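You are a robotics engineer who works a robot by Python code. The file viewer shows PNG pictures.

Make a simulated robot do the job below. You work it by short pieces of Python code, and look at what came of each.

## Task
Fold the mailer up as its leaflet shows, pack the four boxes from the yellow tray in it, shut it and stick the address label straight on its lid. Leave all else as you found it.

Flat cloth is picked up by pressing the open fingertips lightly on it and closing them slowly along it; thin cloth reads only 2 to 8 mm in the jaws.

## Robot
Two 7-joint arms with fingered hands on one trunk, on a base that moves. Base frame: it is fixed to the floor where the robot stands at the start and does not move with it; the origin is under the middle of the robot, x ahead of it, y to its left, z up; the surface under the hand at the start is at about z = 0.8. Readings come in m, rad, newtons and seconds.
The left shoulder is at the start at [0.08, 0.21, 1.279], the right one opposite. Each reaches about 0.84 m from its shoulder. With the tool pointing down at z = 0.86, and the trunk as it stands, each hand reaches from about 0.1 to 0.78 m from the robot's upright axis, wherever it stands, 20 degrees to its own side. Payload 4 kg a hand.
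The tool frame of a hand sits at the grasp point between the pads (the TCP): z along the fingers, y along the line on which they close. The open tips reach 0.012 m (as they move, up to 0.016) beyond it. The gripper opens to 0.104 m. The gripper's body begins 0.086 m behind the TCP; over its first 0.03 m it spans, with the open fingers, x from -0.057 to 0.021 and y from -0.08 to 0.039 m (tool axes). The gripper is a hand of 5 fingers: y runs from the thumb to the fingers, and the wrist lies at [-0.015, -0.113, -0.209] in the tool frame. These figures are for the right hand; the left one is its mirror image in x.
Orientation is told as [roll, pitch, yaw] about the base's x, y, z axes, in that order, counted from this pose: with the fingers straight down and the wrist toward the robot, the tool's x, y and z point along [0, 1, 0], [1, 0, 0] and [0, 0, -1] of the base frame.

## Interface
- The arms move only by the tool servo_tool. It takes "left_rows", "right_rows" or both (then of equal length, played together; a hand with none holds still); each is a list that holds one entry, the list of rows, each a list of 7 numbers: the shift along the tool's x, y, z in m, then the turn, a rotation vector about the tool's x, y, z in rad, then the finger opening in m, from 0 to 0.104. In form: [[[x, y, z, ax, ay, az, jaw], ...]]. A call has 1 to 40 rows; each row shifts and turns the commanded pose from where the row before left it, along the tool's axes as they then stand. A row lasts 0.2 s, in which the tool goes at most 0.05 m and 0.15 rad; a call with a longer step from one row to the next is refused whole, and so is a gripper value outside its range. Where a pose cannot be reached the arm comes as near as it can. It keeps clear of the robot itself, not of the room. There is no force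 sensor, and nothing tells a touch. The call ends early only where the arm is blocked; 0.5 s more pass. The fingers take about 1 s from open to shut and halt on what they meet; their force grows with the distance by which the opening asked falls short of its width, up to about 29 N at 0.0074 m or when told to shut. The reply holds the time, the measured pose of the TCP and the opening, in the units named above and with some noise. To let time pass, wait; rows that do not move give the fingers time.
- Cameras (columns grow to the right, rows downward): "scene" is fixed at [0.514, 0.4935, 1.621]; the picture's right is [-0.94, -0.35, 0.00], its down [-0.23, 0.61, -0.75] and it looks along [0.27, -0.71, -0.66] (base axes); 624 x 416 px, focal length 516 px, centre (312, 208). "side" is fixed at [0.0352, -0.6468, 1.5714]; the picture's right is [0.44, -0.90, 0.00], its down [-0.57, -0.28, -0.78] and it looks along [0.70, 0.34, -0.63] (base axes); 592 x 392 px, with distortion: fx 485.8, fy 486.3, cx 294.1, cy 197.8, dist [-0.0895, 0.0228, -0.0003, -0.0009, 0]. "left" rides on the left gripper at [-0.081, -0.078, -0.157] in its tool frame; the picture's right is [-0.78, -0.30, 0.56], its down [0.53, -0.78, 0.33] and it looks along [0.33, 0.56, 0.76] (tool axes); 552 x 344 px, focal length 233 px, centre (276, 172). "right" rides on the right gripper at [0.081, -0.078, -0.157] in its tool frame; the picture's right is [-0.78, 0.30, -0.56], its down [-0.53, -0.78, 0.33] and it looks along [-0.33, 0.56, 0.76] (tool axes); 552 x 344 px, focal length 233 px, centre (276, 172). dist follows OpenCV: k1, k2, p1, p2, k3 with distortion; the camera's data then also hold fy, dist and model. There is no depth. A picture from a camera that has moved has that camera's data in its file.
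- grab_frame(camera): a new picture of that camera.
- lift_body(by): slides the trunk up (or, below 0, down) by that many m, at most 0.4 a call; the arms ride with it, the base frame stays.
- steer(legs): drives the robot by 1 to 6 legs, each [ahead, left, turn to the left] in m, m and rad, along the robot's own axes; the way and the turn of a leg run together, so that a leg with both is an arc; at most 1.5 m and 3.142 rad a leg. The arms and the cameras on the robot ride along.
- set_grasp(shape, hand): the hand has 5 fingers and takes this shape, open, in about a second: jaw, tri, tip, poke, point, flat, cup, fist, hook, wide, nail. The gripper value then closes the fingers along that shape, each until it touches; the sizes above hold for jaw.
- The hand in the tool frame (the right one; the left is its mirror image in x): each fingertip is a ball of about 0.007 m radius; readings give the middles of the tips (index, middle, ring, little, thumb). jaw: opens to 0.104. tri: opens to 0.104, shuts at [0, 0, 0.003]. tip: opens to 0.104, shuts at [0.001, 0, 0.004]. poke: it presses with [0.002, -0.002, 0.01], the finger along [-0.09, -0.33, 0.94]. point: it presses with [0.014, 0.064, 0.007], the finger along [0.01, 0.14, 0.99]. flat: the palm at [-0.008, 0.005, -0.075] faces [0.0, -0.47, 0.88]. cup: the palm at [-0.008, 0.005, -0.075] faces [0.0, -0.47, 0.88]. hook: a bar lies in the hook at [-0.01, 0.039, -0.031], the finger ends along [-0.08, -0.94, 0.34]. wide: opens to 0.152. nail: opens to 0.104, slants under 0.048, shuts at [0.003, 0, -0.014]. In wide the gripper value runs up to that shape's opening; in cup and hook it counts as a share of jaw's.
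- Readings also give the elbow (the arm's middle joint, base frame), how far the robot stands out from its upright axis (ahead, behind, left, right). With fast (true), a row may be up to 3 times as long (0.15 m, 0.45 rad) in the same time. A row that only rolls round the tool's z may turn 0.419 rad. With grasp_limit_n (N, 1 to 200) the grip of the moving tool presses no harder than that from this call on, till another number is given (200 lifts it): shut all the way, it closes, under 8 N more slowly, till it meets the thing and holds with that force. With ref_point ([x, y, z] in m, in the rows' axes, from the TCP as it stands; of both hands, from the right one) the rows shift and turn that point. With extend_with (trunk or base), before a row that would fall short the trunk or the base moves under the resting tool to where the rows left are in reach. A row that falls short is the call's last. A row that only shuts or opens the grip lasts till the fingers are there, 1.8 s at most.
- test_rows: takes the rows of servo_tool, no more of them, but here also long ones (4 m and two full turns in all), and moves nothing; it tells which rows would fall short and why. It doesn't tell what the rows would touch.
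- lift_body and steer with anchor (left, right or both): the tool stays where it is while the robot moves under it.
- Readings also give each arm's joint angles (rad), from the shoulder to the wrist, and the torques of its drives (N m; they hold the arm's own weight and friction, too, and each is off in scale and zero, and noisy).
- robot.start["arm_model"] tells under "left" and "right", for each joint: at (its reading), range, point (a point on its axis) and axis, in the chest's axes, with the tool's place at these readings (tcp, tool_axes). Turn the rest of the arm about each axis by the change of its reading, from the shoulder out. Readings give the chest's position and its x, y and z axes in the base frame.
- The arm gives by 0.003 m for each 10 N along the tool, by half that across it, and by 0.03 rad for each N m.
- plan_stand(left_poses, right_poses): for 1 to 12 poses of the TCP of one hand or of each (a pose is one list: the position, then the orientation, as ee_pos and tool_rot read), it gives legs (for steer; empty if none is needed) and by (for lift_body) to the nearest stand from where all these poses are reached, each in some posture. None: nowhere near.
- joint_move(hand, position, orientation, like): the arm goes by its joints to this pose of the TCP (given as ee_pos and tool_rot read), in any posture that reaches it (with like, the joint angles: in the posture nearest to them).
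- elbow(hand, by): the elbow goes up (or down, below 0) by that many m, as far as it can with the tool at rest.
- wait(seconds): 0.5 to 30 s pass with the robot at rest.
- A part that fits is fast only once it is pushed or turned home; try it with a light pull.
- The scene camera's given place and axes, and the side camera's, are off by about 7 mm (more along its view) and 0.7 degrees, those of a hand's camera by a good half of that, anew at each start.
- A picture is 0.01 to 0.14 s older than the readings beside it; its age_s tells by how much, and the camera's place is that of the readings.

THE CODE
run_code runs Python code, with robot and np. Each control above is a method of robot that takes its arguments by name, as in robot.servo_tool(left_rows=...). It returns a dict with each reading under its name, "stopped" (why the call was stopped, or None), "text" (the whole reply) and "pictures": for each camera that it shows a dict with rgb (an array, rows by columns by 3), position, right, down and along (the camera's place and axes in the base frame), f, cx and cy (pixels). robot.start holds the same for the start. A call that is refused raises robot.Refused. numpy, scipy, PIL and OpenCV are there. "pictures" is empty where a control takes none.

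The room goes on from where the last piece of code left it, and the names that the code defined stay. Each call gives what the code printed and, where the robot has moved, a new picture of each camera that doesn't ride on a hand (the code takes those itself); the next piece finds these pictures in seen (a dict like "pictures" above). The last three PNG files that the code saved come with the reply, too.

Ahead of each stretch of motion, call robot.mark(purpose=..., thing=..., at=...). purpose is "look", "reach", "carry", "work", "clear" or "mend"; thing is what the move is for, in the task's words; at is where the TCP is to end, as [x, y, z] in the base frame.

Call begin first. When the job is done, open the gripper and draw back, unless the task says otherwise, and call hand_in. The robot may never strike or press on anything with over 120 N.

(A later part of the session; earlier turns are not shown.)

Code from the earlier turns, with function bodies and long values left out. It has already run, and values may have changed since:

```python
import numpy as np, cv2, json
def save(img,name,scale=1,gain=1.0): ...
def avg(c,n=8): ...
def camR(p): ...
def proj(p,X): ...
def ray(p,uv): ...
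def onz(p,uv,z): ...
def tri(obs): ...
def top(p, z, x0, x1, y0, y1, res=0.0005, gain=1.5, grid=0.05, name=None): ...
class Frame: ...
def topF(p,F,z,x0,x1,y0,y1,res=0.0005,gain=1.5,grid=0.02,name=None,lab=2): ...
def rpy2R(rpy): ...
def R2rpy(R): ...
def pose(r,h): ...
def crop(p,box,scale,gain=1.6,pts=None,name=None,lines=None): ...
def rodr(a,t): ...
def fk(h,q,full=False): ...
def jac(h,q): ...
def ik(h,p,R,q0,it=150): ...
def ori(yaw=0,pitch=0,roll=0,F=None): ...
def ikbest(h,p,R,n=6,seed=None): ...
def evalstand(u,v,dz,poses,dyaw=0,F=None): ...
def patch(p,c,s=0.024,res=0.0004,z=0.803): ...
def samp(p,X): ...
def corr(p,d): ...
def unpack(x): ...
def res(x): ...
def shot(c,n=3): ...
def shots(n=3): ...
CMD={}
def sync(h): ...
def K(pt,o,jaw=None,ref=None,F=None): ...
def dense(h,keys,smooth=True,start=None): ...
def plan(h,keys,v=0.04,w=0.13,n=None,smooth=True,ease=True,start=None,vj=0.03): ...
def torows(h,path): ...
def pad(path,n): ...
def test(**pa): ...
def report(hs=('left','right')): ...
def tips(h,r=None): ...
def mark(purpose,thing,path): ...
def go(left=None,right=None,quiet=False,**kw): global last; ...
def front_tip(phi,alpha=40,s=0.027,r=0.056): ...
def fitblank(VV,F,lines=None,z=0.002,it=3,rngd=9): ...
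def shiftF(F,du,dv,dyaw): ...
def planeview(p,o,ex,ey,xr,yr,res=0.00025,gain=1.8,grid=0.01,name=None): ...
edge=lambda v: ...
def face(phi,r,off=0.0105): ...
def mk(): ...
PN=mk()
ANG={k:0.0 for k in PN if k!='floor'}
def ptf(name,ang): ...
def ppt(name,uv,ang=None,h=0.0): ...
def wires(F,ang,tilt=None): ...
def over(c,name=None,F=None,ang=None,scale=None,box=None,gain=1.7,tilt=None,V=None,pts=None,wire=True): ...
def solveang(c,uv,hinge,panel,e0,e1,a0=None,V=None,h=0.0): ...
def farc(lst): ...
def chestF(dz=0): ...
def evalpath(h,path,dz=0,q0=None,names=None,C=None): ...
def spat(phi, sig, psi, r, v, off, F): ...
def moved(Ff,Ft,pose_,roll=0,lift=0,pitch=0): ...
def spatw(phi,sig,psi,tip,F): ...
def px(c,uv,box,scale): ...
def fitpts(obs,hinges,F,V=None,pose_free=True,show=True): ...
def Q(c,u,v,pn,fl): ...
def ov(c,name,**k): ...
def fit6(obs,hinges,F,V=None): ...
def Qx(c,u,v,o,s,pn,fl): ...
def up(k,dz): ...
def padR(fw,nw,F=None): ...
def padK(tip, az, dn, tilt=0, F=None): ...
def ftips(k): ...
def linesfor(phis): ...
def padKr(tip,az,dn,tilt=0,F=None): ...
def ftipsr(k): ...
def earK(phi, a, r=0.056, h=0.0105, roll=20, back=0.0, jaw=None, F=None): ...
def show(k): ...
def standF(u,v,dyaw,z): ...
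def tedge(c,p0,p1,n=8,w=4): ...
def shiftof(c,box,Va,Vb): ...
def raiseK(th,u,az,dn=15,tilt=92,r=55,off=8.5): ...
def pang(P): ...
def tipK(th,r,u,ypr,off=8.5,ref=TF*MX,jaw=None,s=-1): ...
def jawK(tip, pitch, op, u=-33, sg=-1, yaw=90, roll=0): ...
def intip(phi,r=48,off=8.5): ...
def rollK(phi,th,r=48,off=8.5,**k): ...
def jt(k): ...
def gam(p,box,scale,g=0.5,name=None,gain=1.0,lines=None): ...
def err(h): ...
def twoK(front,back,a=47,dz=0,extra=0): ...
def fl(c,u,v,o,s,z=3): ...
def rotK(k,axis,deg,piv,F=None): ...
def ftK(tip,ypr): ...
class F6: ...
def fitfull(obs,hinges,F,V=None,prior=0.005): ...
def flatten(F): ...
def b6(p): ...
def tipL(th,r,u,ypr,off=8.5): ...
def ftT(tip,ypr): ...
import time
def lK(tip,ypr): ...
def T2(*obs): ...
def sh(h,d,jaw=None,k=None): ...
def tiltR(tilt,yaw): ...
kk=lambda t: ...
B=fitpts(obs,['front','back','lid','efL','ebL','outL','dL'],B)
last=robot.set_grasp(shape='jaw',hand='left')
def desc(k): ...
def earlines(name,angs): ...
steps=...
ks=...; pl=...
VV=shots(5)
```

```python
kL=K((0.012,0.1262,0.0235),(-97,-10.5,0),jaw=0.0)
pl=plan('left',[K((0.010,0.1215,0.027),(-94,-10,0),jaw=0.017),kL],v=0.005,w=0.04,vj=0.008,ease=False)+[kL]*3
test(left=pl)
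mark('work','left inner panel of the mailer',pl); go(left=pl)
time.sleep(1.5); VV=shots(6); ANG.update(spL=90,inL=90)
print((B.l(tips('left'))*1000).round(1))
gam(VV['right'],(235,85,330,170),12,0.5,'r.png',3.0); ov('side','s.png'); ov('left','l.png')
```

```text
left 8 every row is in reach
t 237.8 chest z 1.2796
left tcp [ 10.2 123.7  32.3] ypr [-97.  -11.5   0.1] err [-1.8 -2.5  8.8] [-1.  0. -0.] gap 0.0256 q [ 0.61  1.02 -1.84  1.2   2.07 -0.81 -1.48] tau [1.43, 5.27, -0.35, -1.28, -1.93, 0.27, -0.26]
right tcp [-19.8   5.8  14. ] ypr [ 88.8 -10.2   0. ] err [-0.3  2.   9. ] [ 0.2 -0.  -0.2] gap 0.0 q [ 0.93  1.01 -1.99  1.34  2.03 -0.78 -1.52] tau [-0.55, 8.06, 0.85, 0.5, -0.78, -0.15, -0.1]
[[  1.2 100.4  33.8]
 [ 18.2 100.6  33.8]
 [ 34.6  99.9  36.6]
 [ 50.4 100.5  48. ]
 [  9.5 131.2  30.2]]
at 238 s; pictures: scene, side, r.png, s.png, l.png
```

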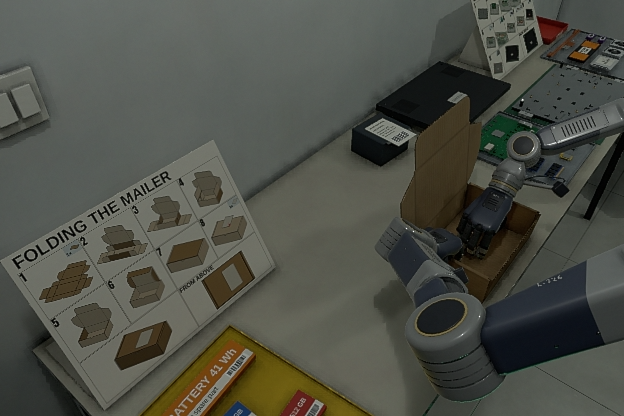

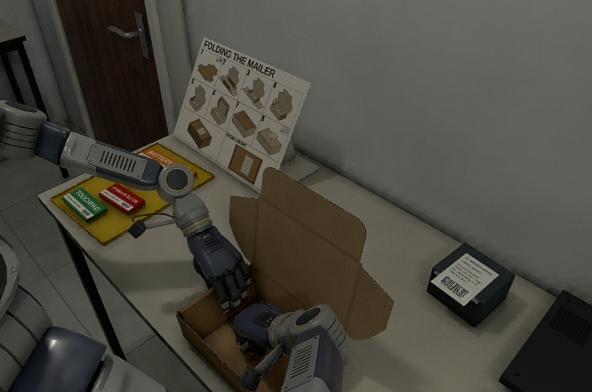

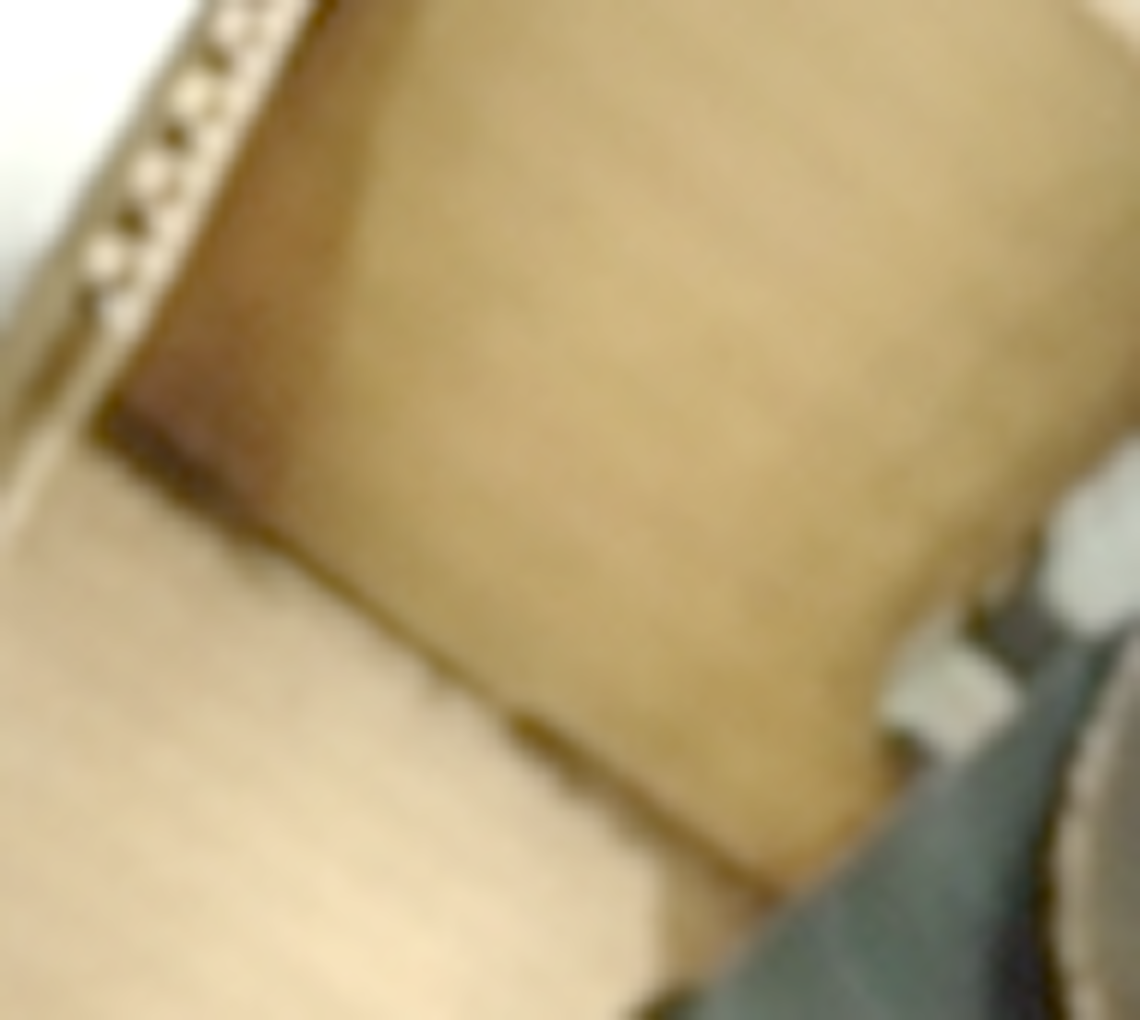

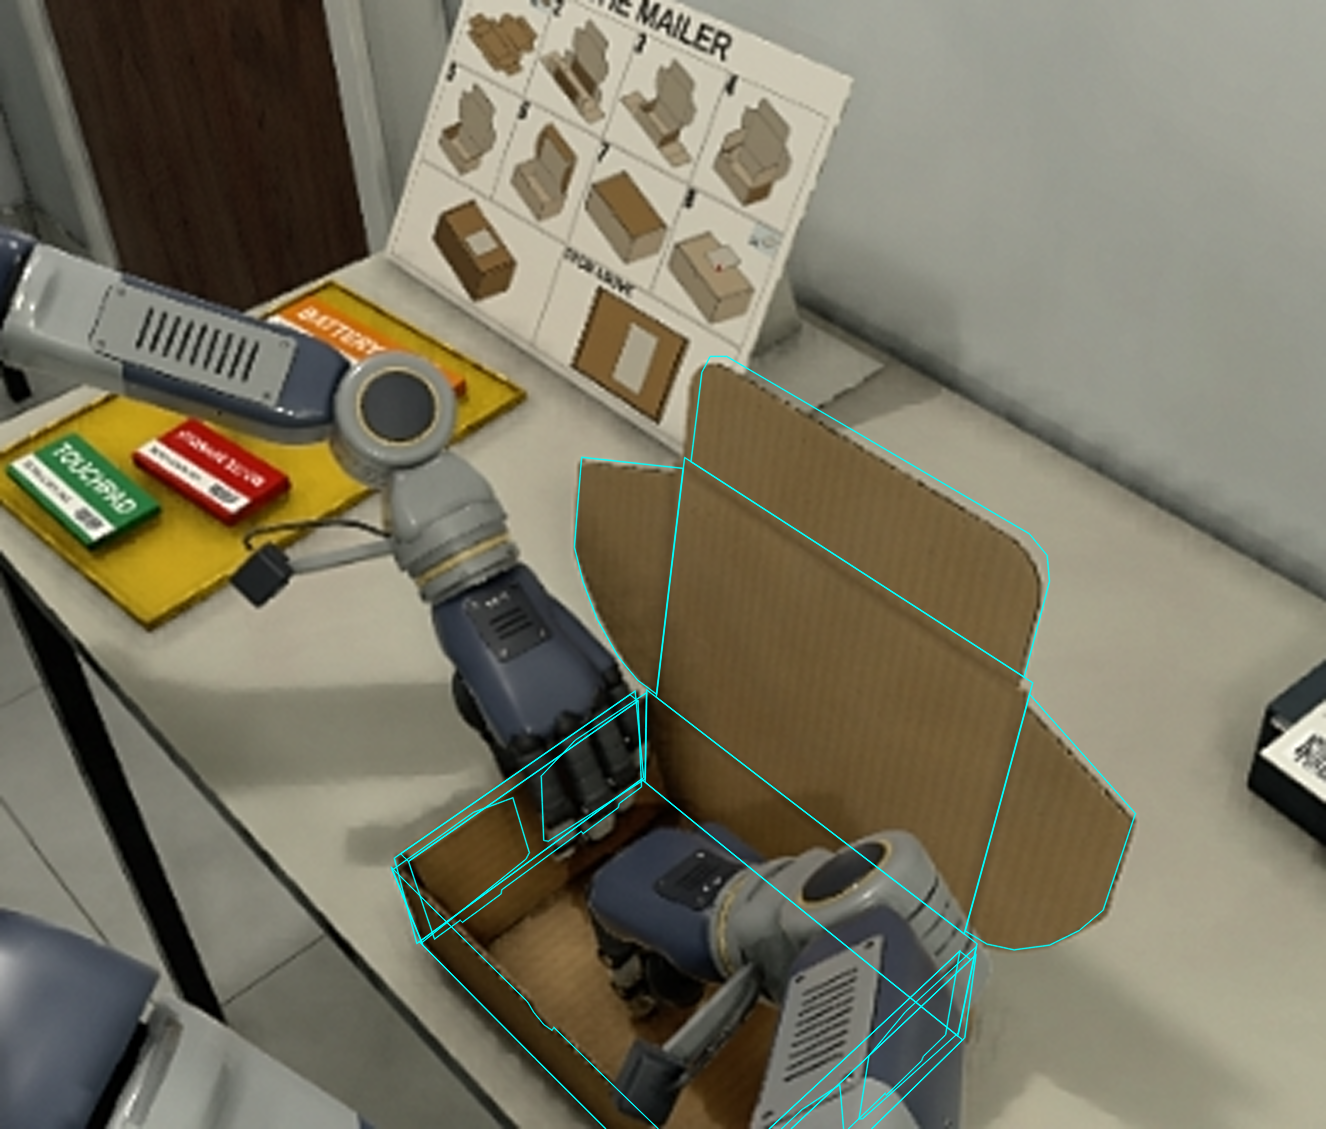

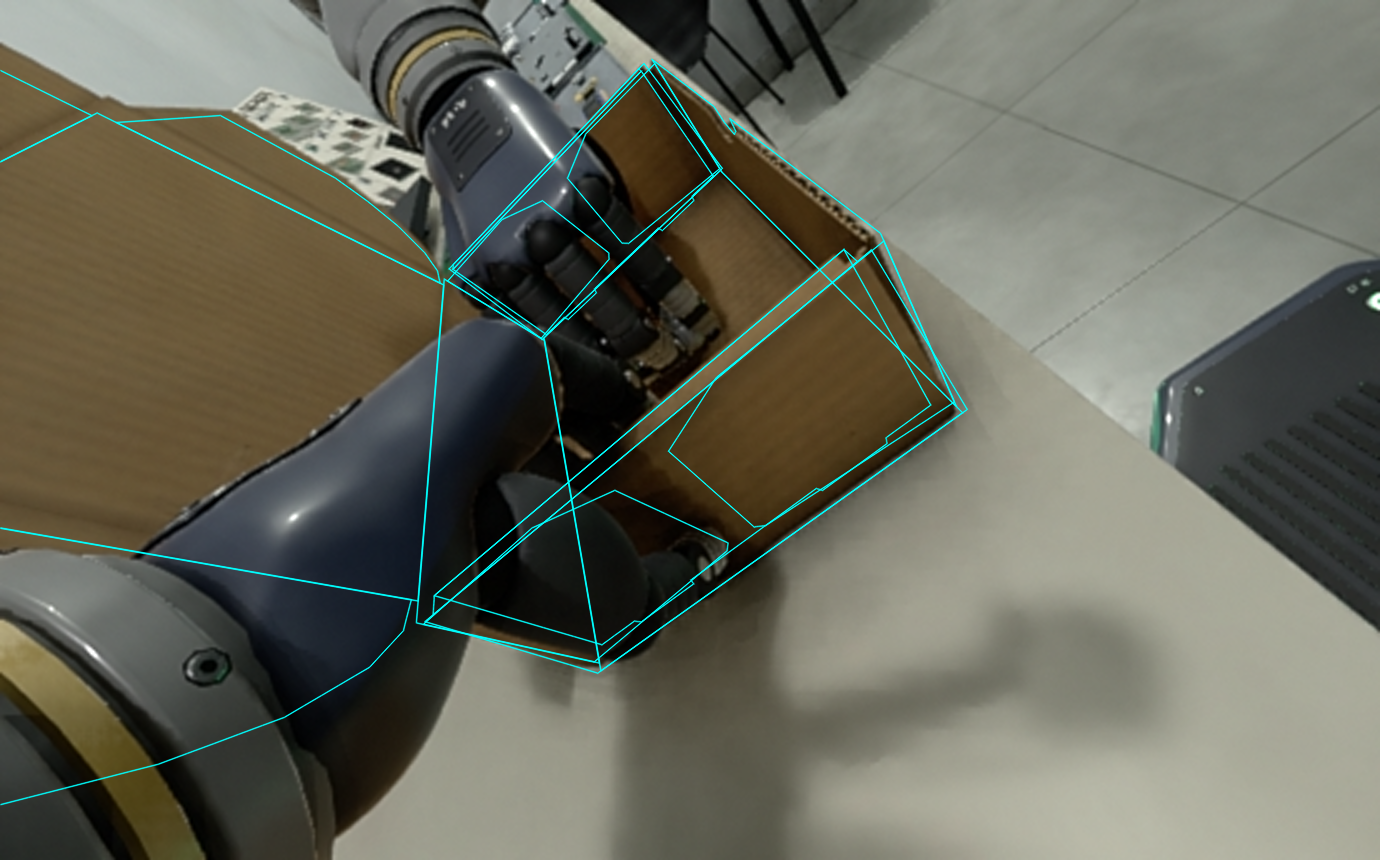

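```python
kL=K((0.012,0.126,0.033),(-97,-10,0),jaw=0.0)
pl=plan('left',[kL],v=0.004,ease=False)+[kL]*3
mark('work','left inner panel of the mailer',pl); go(left=pl)
time.sleep(1.5); VV=shots(6)
print((B.l(tips('left'))*1000).round(1))
gam(VV['right'],(235,85,330,170),12,0.5,'r.png',3.0); ov('left','l.png')
```

```text
t 239.6 chest z 1.2792
left tcp [ 10.2 126.8  31.8] ypr [-97.  -10.   -0.1] err [-1.8  0.8 -1.2] [-0.   0.1  0. ] gap 0.0146 q [ 0.61  1.05 -1.87  1.22  2.07 -0.79 -1.45] tau [-0.27, 7.54, 6.46, 5.28, 1.05, 0.88, 0.02]
right tcp [-17.8   5.3  13.4] ypr [ 88.8 -10.2   0.1] err [1.8 1.5 8.4] [ 0.2  0.1 -0.2] gap 0.0 q [ 0.93  1.02 -1.99  1.35  2.03 -0.78 -1.52] tau [-0.94, 7.28, 0.81, 0.82, -0.66, -0.06, -0.11]
[[  2.6 111.2  31. ]
 [ 20.  111.4  31.2]
 [ 34.7 109.3  35.6]
 [ 50.3 108.9  46.7]
 [  8.9 129.6  31.1]]
at 240 s; pictures: scene, side, r.png, l.png
```

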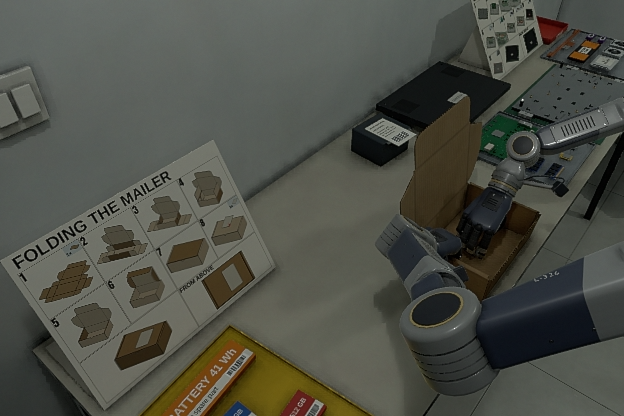

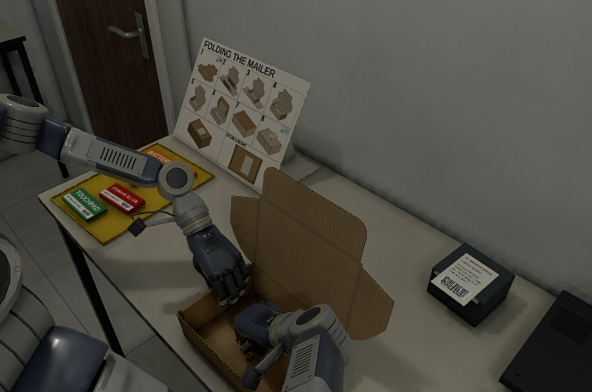

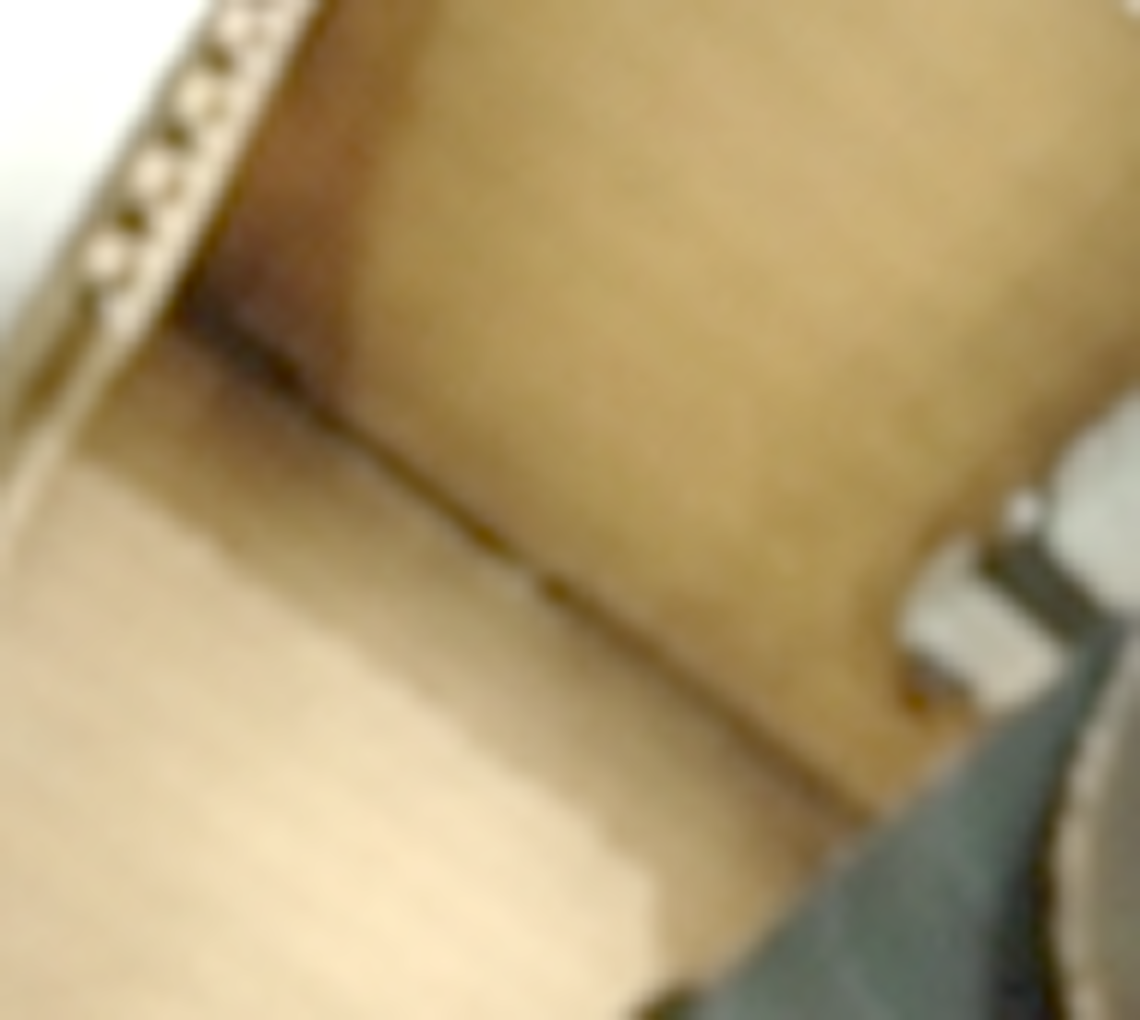

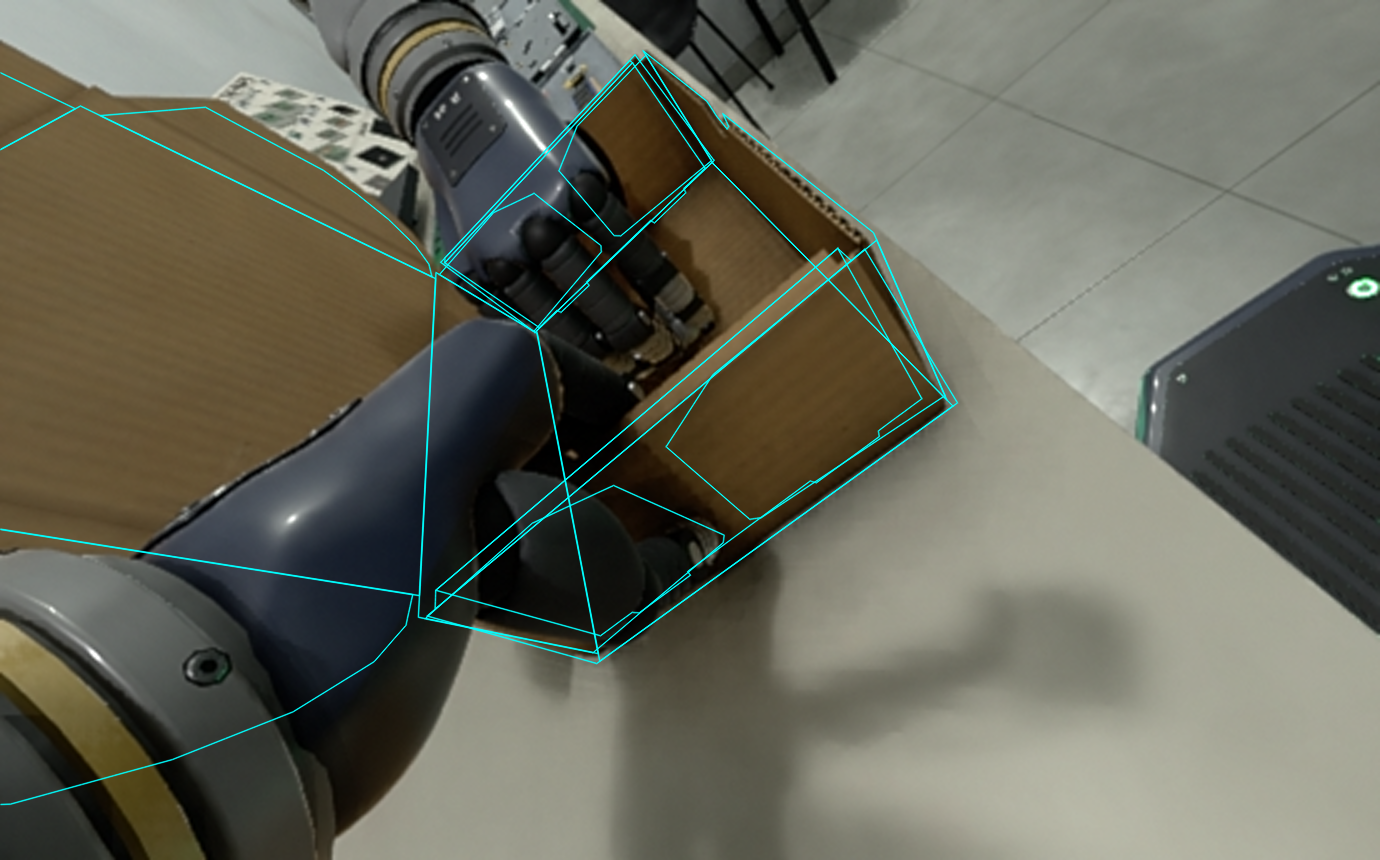

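```python
TIPR=np.array([0.006,0.007,0.004])
def rK(tip,ypr): return K(np.array(tip)/1000,ypr,jaw=0.0,ref=TIPR)
off=np.array([0,-2,-2.5])
pr=plan('right',[rK(np.array(t)+off,o) for t,o in [((-34,22,35),(90,-10,-1)),((-50,60,85),(90,-10,-6)),((-66,100,103),(90,-10,-10)),((-68,121,95),(90,-10,-10))]],v=0.03)
pl=plan('left',[K((0.0115,0.126,0.0285),(-98.5,-11,0),jaw=0.0)],n=3)
test(left=pl,right=pr)
mark('reach','spine of the left side wall',pr); go(left=pl,right=pr)
time.sleep(0.6); VV=shots(4)
print((B.l(tips('right'))*1000).round(1)); print((B.l(tips('left'))*1000).round(1))
gam(VV['right'],(205,165,315,265),10,0.6,'r.png',2.6)
gam(VV['left'],(240,50,380,160),8,0.65,'l.png',2.4); ov('side','s.png')
```

```text
left 3 every row is in reach
right 7 every row is in reach
t 241.8 chest z 1.2763
left tcp [ 12.9 127.3  32.5] ypr [-98.4 -10.8   0.1] err [1.4 1.3 4. ] [ 0.2 -0.1  0.1] gap 0.0119 q [ 0.6   1.04 -1.85  1.2   2.08 -0.83 -1.49] tau [-0.34, 5.67, 3.09, 2.93, 0.15, 0.17, -0.13]
right tcp [-62.9 112.7  97.1] ypr [ 89.8  -9.9 -10. ] err [-0.1  1.5  0.9] [-0.1  0.  -0.2] gap 0.0 q [ 0.7   1.3  -2.15  1.83  1.31 -0.29 -0.46] tau [-0.03, 8.56, 4.92, 2.98, -0.06, 0.9, 0.08]
[[-68.5 114.1  93. ]
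 [-51.2 115.3  96.1]
 [-35.5 115.  102.5]
 [-21.8 114.3 117.6]
 [-60.9 115.4  98.9]]
[[  6.7 111.9  32.9]
 [ 20.8 111.4  32. ]
 [ 37.5 111.1  36.6]
 [ 53.9 108.9  46.7]
 [ 13.3 129.6  30.1]]
at 242 s; pictures: scene, side, r.png, l.png, s.png
```

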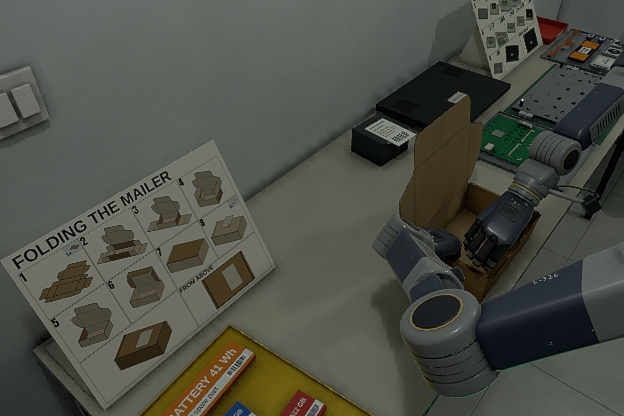

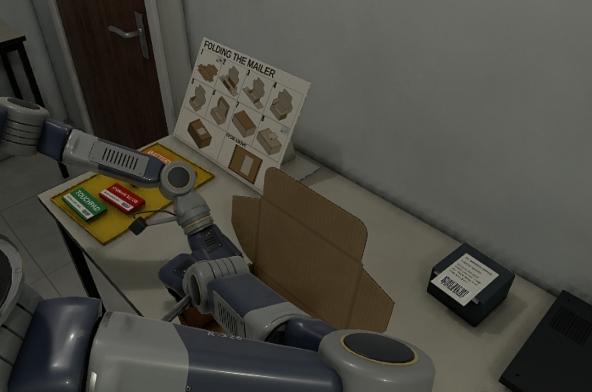

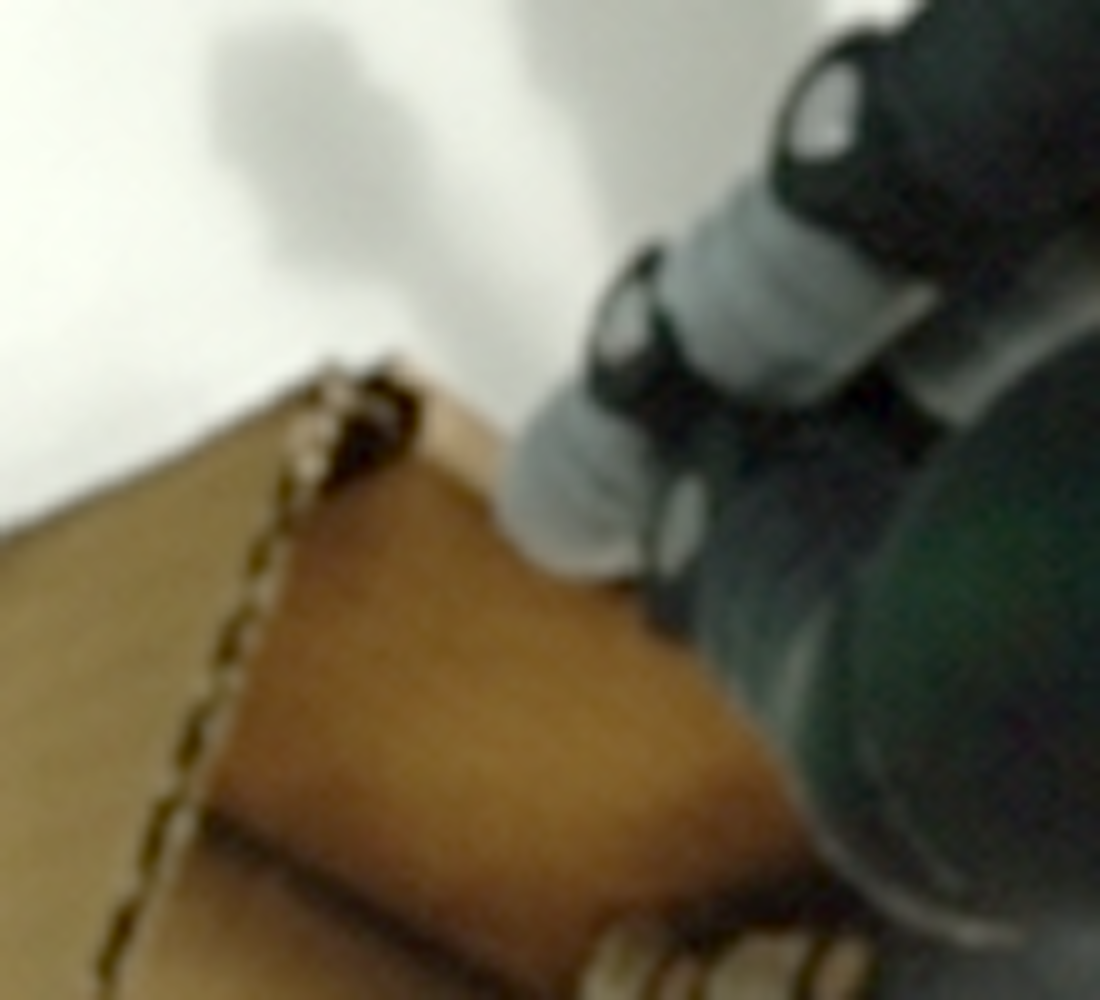

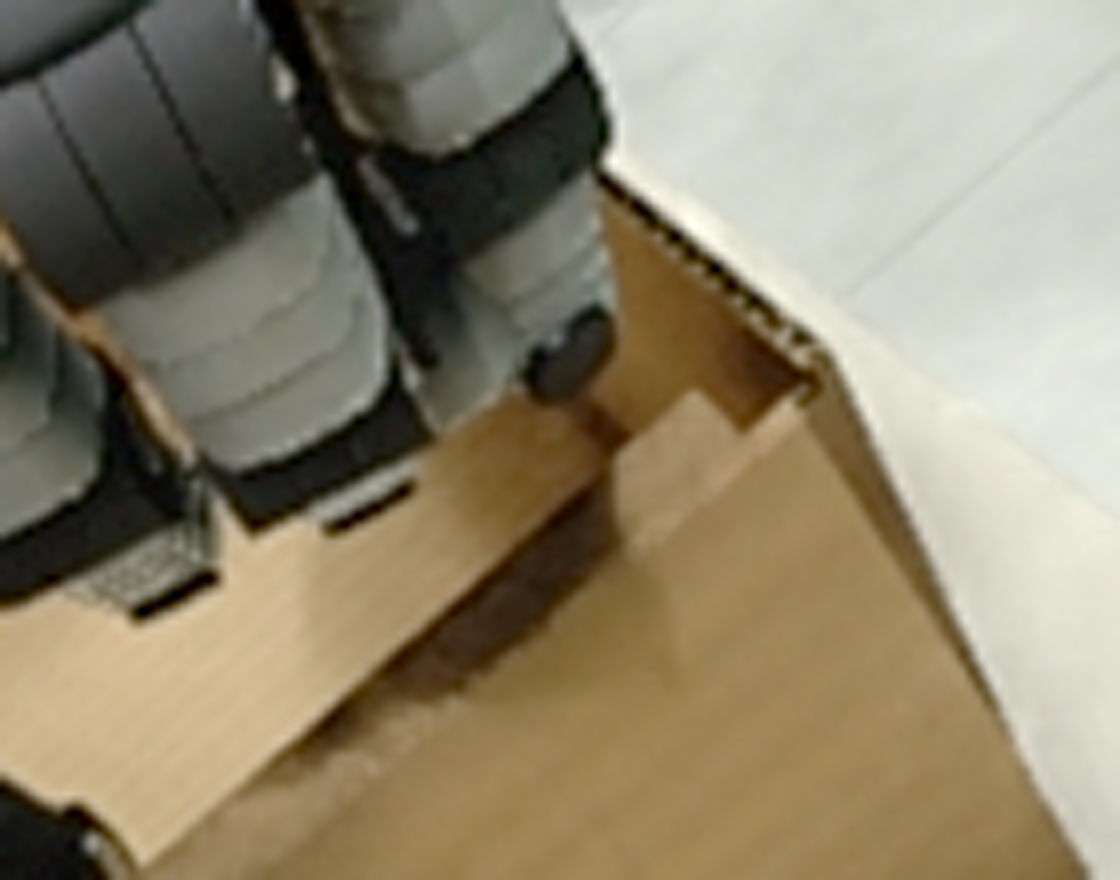

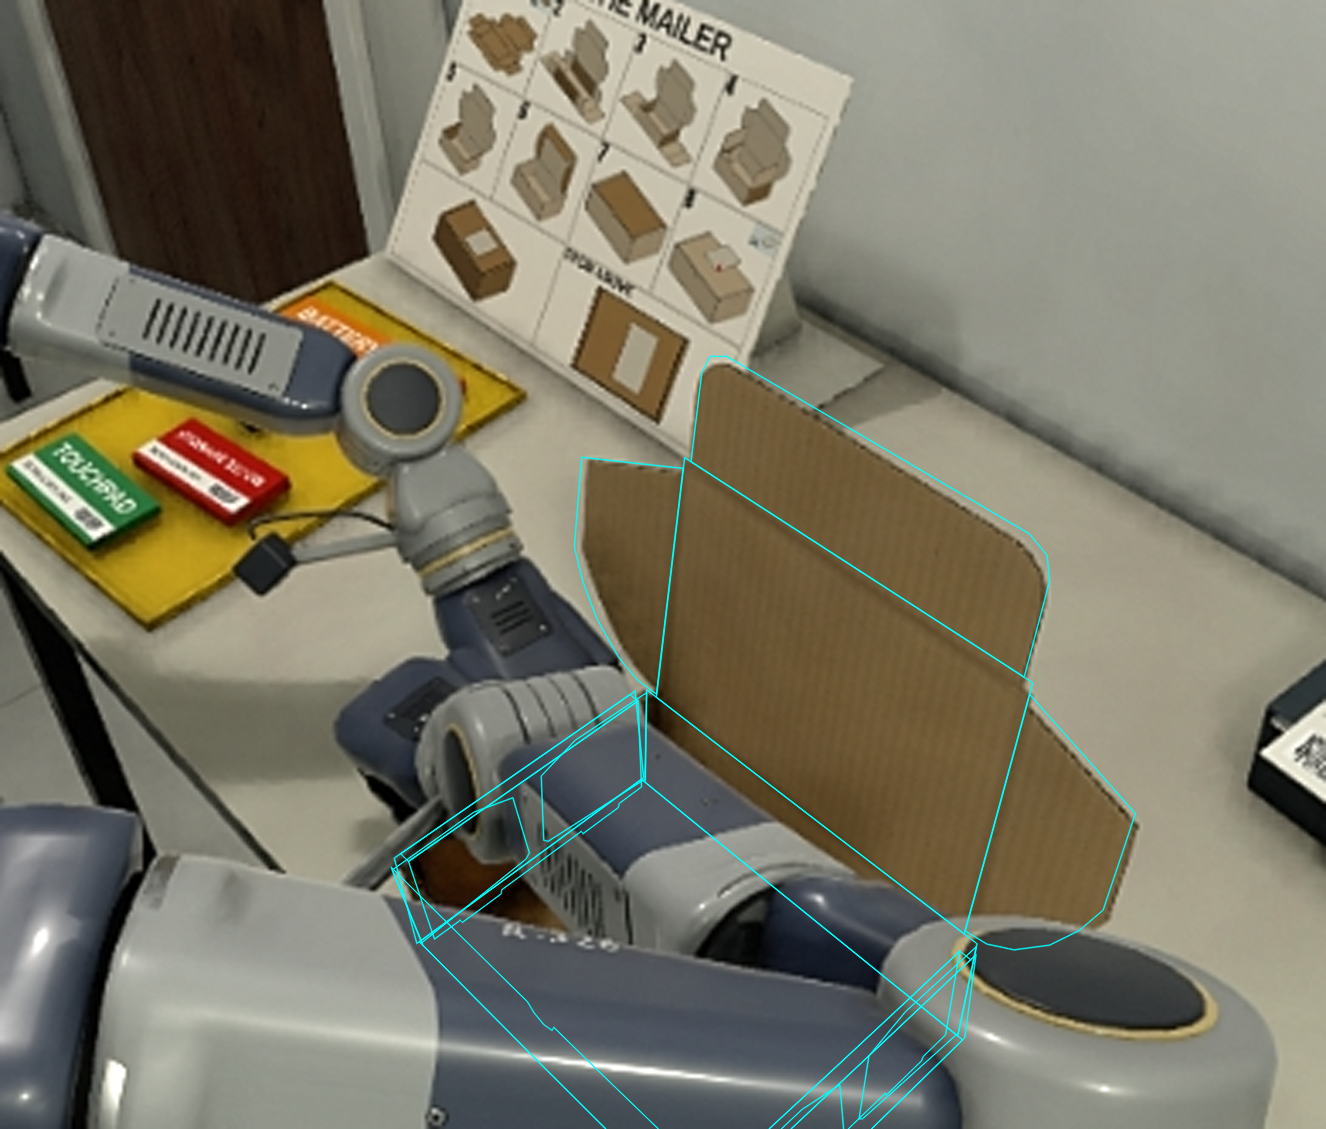

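```python
print('outer corner',T2(('right',(244.2,200.8)),('left',(340,100.6))))
print('spine inner corner',T2(('right',(247.2,209)),('left',(326.9,98.75))))
print('front wall corner',T2(('right',(238.2,201.2)),('left',(344,94.5))))
```

```text
outer corner (array([-79.2, 126.6,  77.4]), [0.7, 0.7])
spine inner corner (array([-74.9, 119.7,  79.7]), [0.3, 0.3])
front wall corner (array([-83.8, 123.4,  76.3]), [0.5, 0.5])
at 242 s; pictures: none, as the robot has not moved
```

```python
p1=plan('right',[sh('right',(1,6,-4)),sh('right',(1.5,6.5,-9.5))],v=0.006)
p2=plan('right',[sh('right',(0,-1,-11),k=p1[-1])],v=0.004,start=p1[-1])
mark('work','spine of the left side wall',p2)
go(right=p1,quiet=True); print((B.l(tips('right'))*1000).round(1)[0],err('right').round(1))
go(left=[sh('left',(0,0,0))],grasp_limit_n=12,quiet=True)
go(right=p2)
time.sleep(0.6); VV=shots(6)
print((B.l(tips('right'))*1000).round(1)); print((B.l(tips('left'))*1000).round(1))
gam(VV['right'],(205,165,315,285),9,0.6,'r.png',2.6)
gam(VV['left'],(240,50,380,160),8,0.65,'l.png',2.4)
```

```text
[-66.9 122.4  87. ] [0.  3.3 4.4]
t 244.3 chest z 1.2772
left tcp [ 12.8 126.9  32.4] ypr [-98.4 -10.8   0.2] err [1.3 0.9 3.9] [ 0.2 -0.3  0.2] gap 0.012 q [ 0.6   1.04 -1.85  1.19  2.08 -0.83 -1.49] tau [-0.22, 5.21, 2.64, 3.76, 0.28, -0.43, -0.07]
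right tcp [-61.6 121.   89.6] ypr [ 89.8 -11.  -10. ] err [-0.3  4.2 13.9] [ 1.   0.  -0.2] gap 0.0 q [ 0.67  1.27 -2.15  1.79  1.32 -0.26 -0.49] tau [-1.22, 7.29, -3.82, -2.54, -0.5, -2.54, -0.28]
[[-66.8 121.3  85.9]
 [-49.7 122.8  89.4]
 [-34.2 123.2  95.1]
 [-20.5 122.2 110.2]
 [-59.5 123.7  91.4]]
[[  4.3 111.9  32.5]
 [ 20.8 111.   32.7]
 [ 37.4 110.7  36.5]
 [ 52.9 109.4  47.5]
 [ 13.3 131.6  30.2]]
at 244 s; pictures: scene, side, r.png, l.png
```

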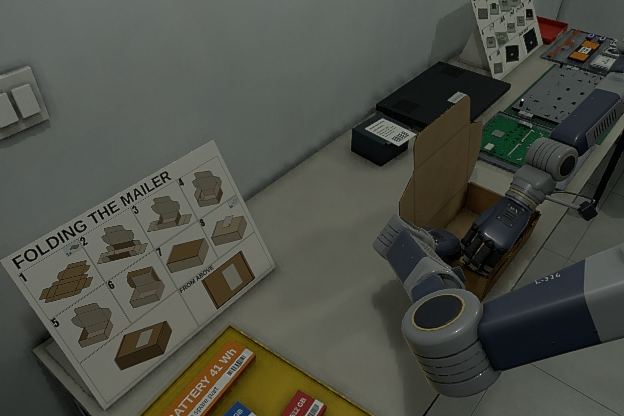

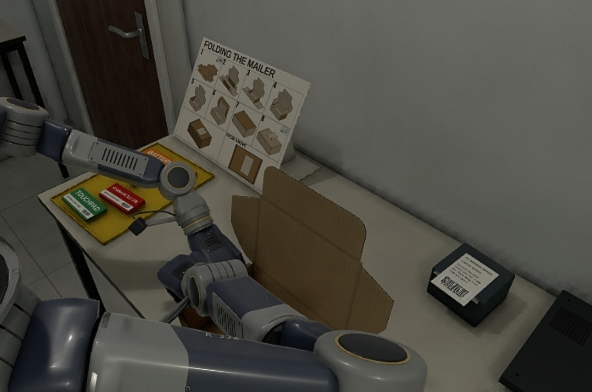

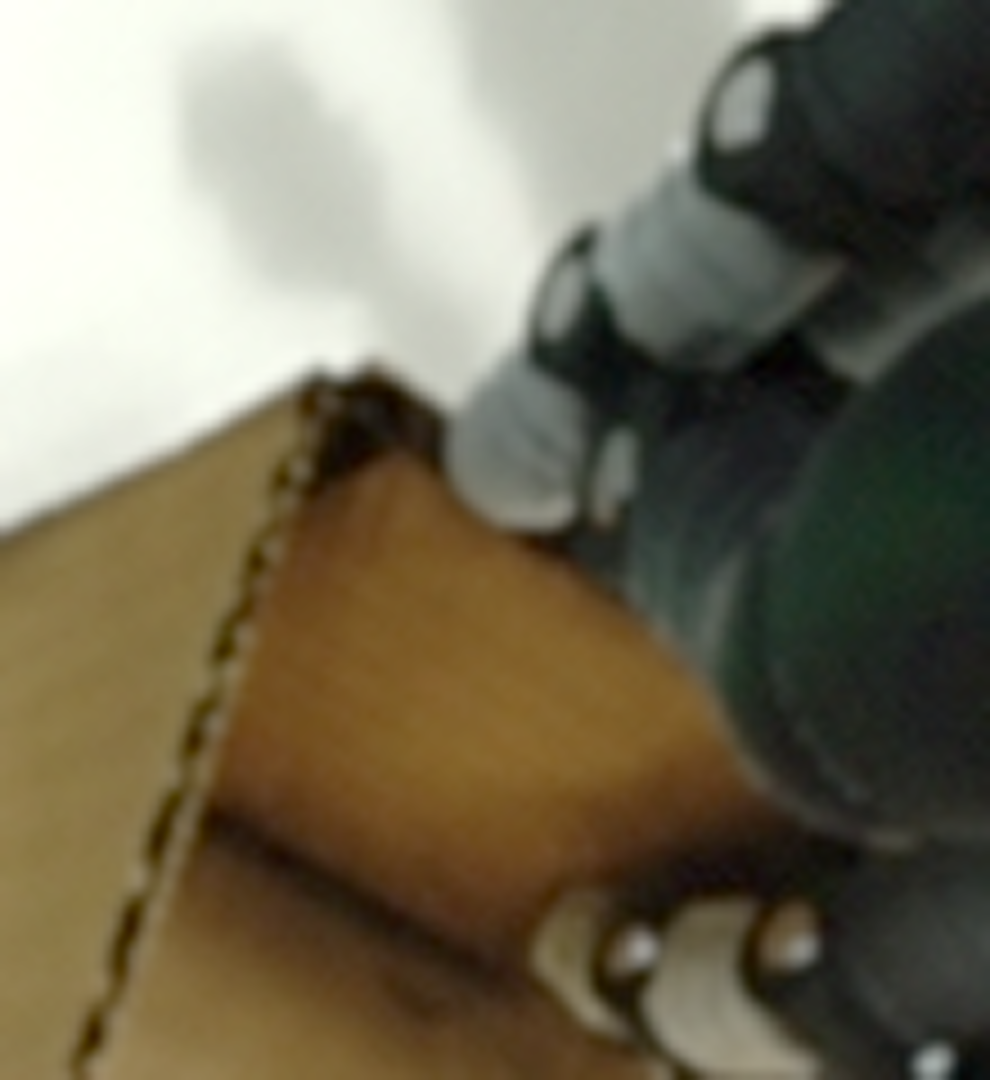

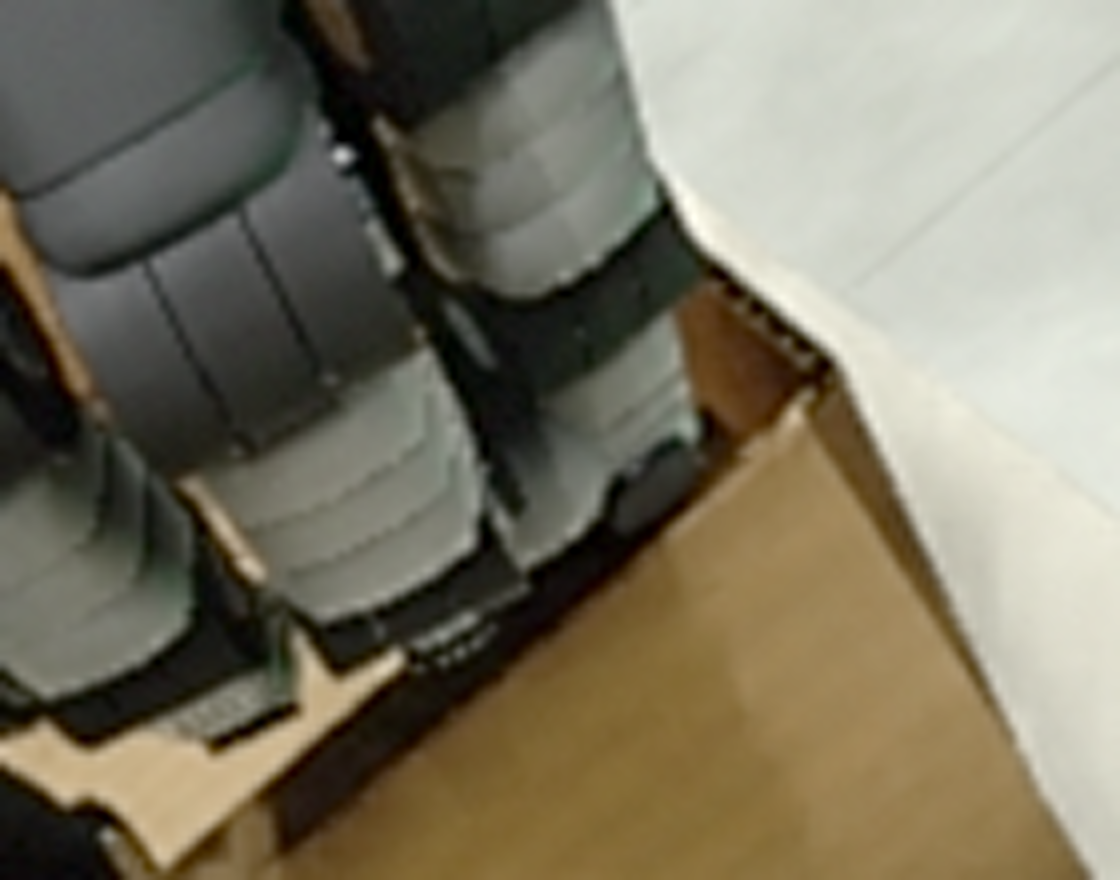

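```python
pr=plan('right',[sh('right',(0,0,12)),sh('right',(-2,-10,32))],v=0.012)
c=CMD['left']; pl=[(c[0],c[1],0.0)]*3+[sh('left',(0,0,2),jaw=0.042)]*3
mark('clear','spine of the left side wall',pr); go(left=pl,right=pr)
time.sleep(1.2); VV=shots(6)
print((B.l(tips('left'))*1000).round(1))
gam(VV['right'],(185,165,315,305),8,0.6,'r.png',2.6)
ov('left','l.png'); ov('scene','c.png')
```

```text
t 246.6 chest z 1.2797
left tcp [ 11.3 125.8  30.9] ypr [-98.4 -10.8   0. ] err [-0.2 -0.2  0.4] [ 0.2 -0.   0.1] gap 0.0425 q [ 0.6   1.04 -1.85  1.19  2.08 -0.83 -1.49] tau [0.21, 6.47, 4.11, 4.56, 0.72, -0.01, -0.05]
right tcp [-62.2 107.7 110.4] ypr [ 89.9 -10.  -10. ] err [1.1 0.9 2.7] [-0.  -0.  -0.1] gap 0.0 q [ 0.7   1.35 -2.15  1.86  1.34 -0.27 -0.47] tau [-0.28, 8.52, 5.14, 2.81, -0.07, 0.92, 0.07]
[[  1.3  98.9  32.4]
 [ 17.9  95.9  33.2]
 [ 33.2  95.   34.8]
 [ 49.4  91.5  49.3]
 [ 15.6 153.3  22.9]]
at 247 s; pictures: scene, side, r.png, l.png, c.png
```

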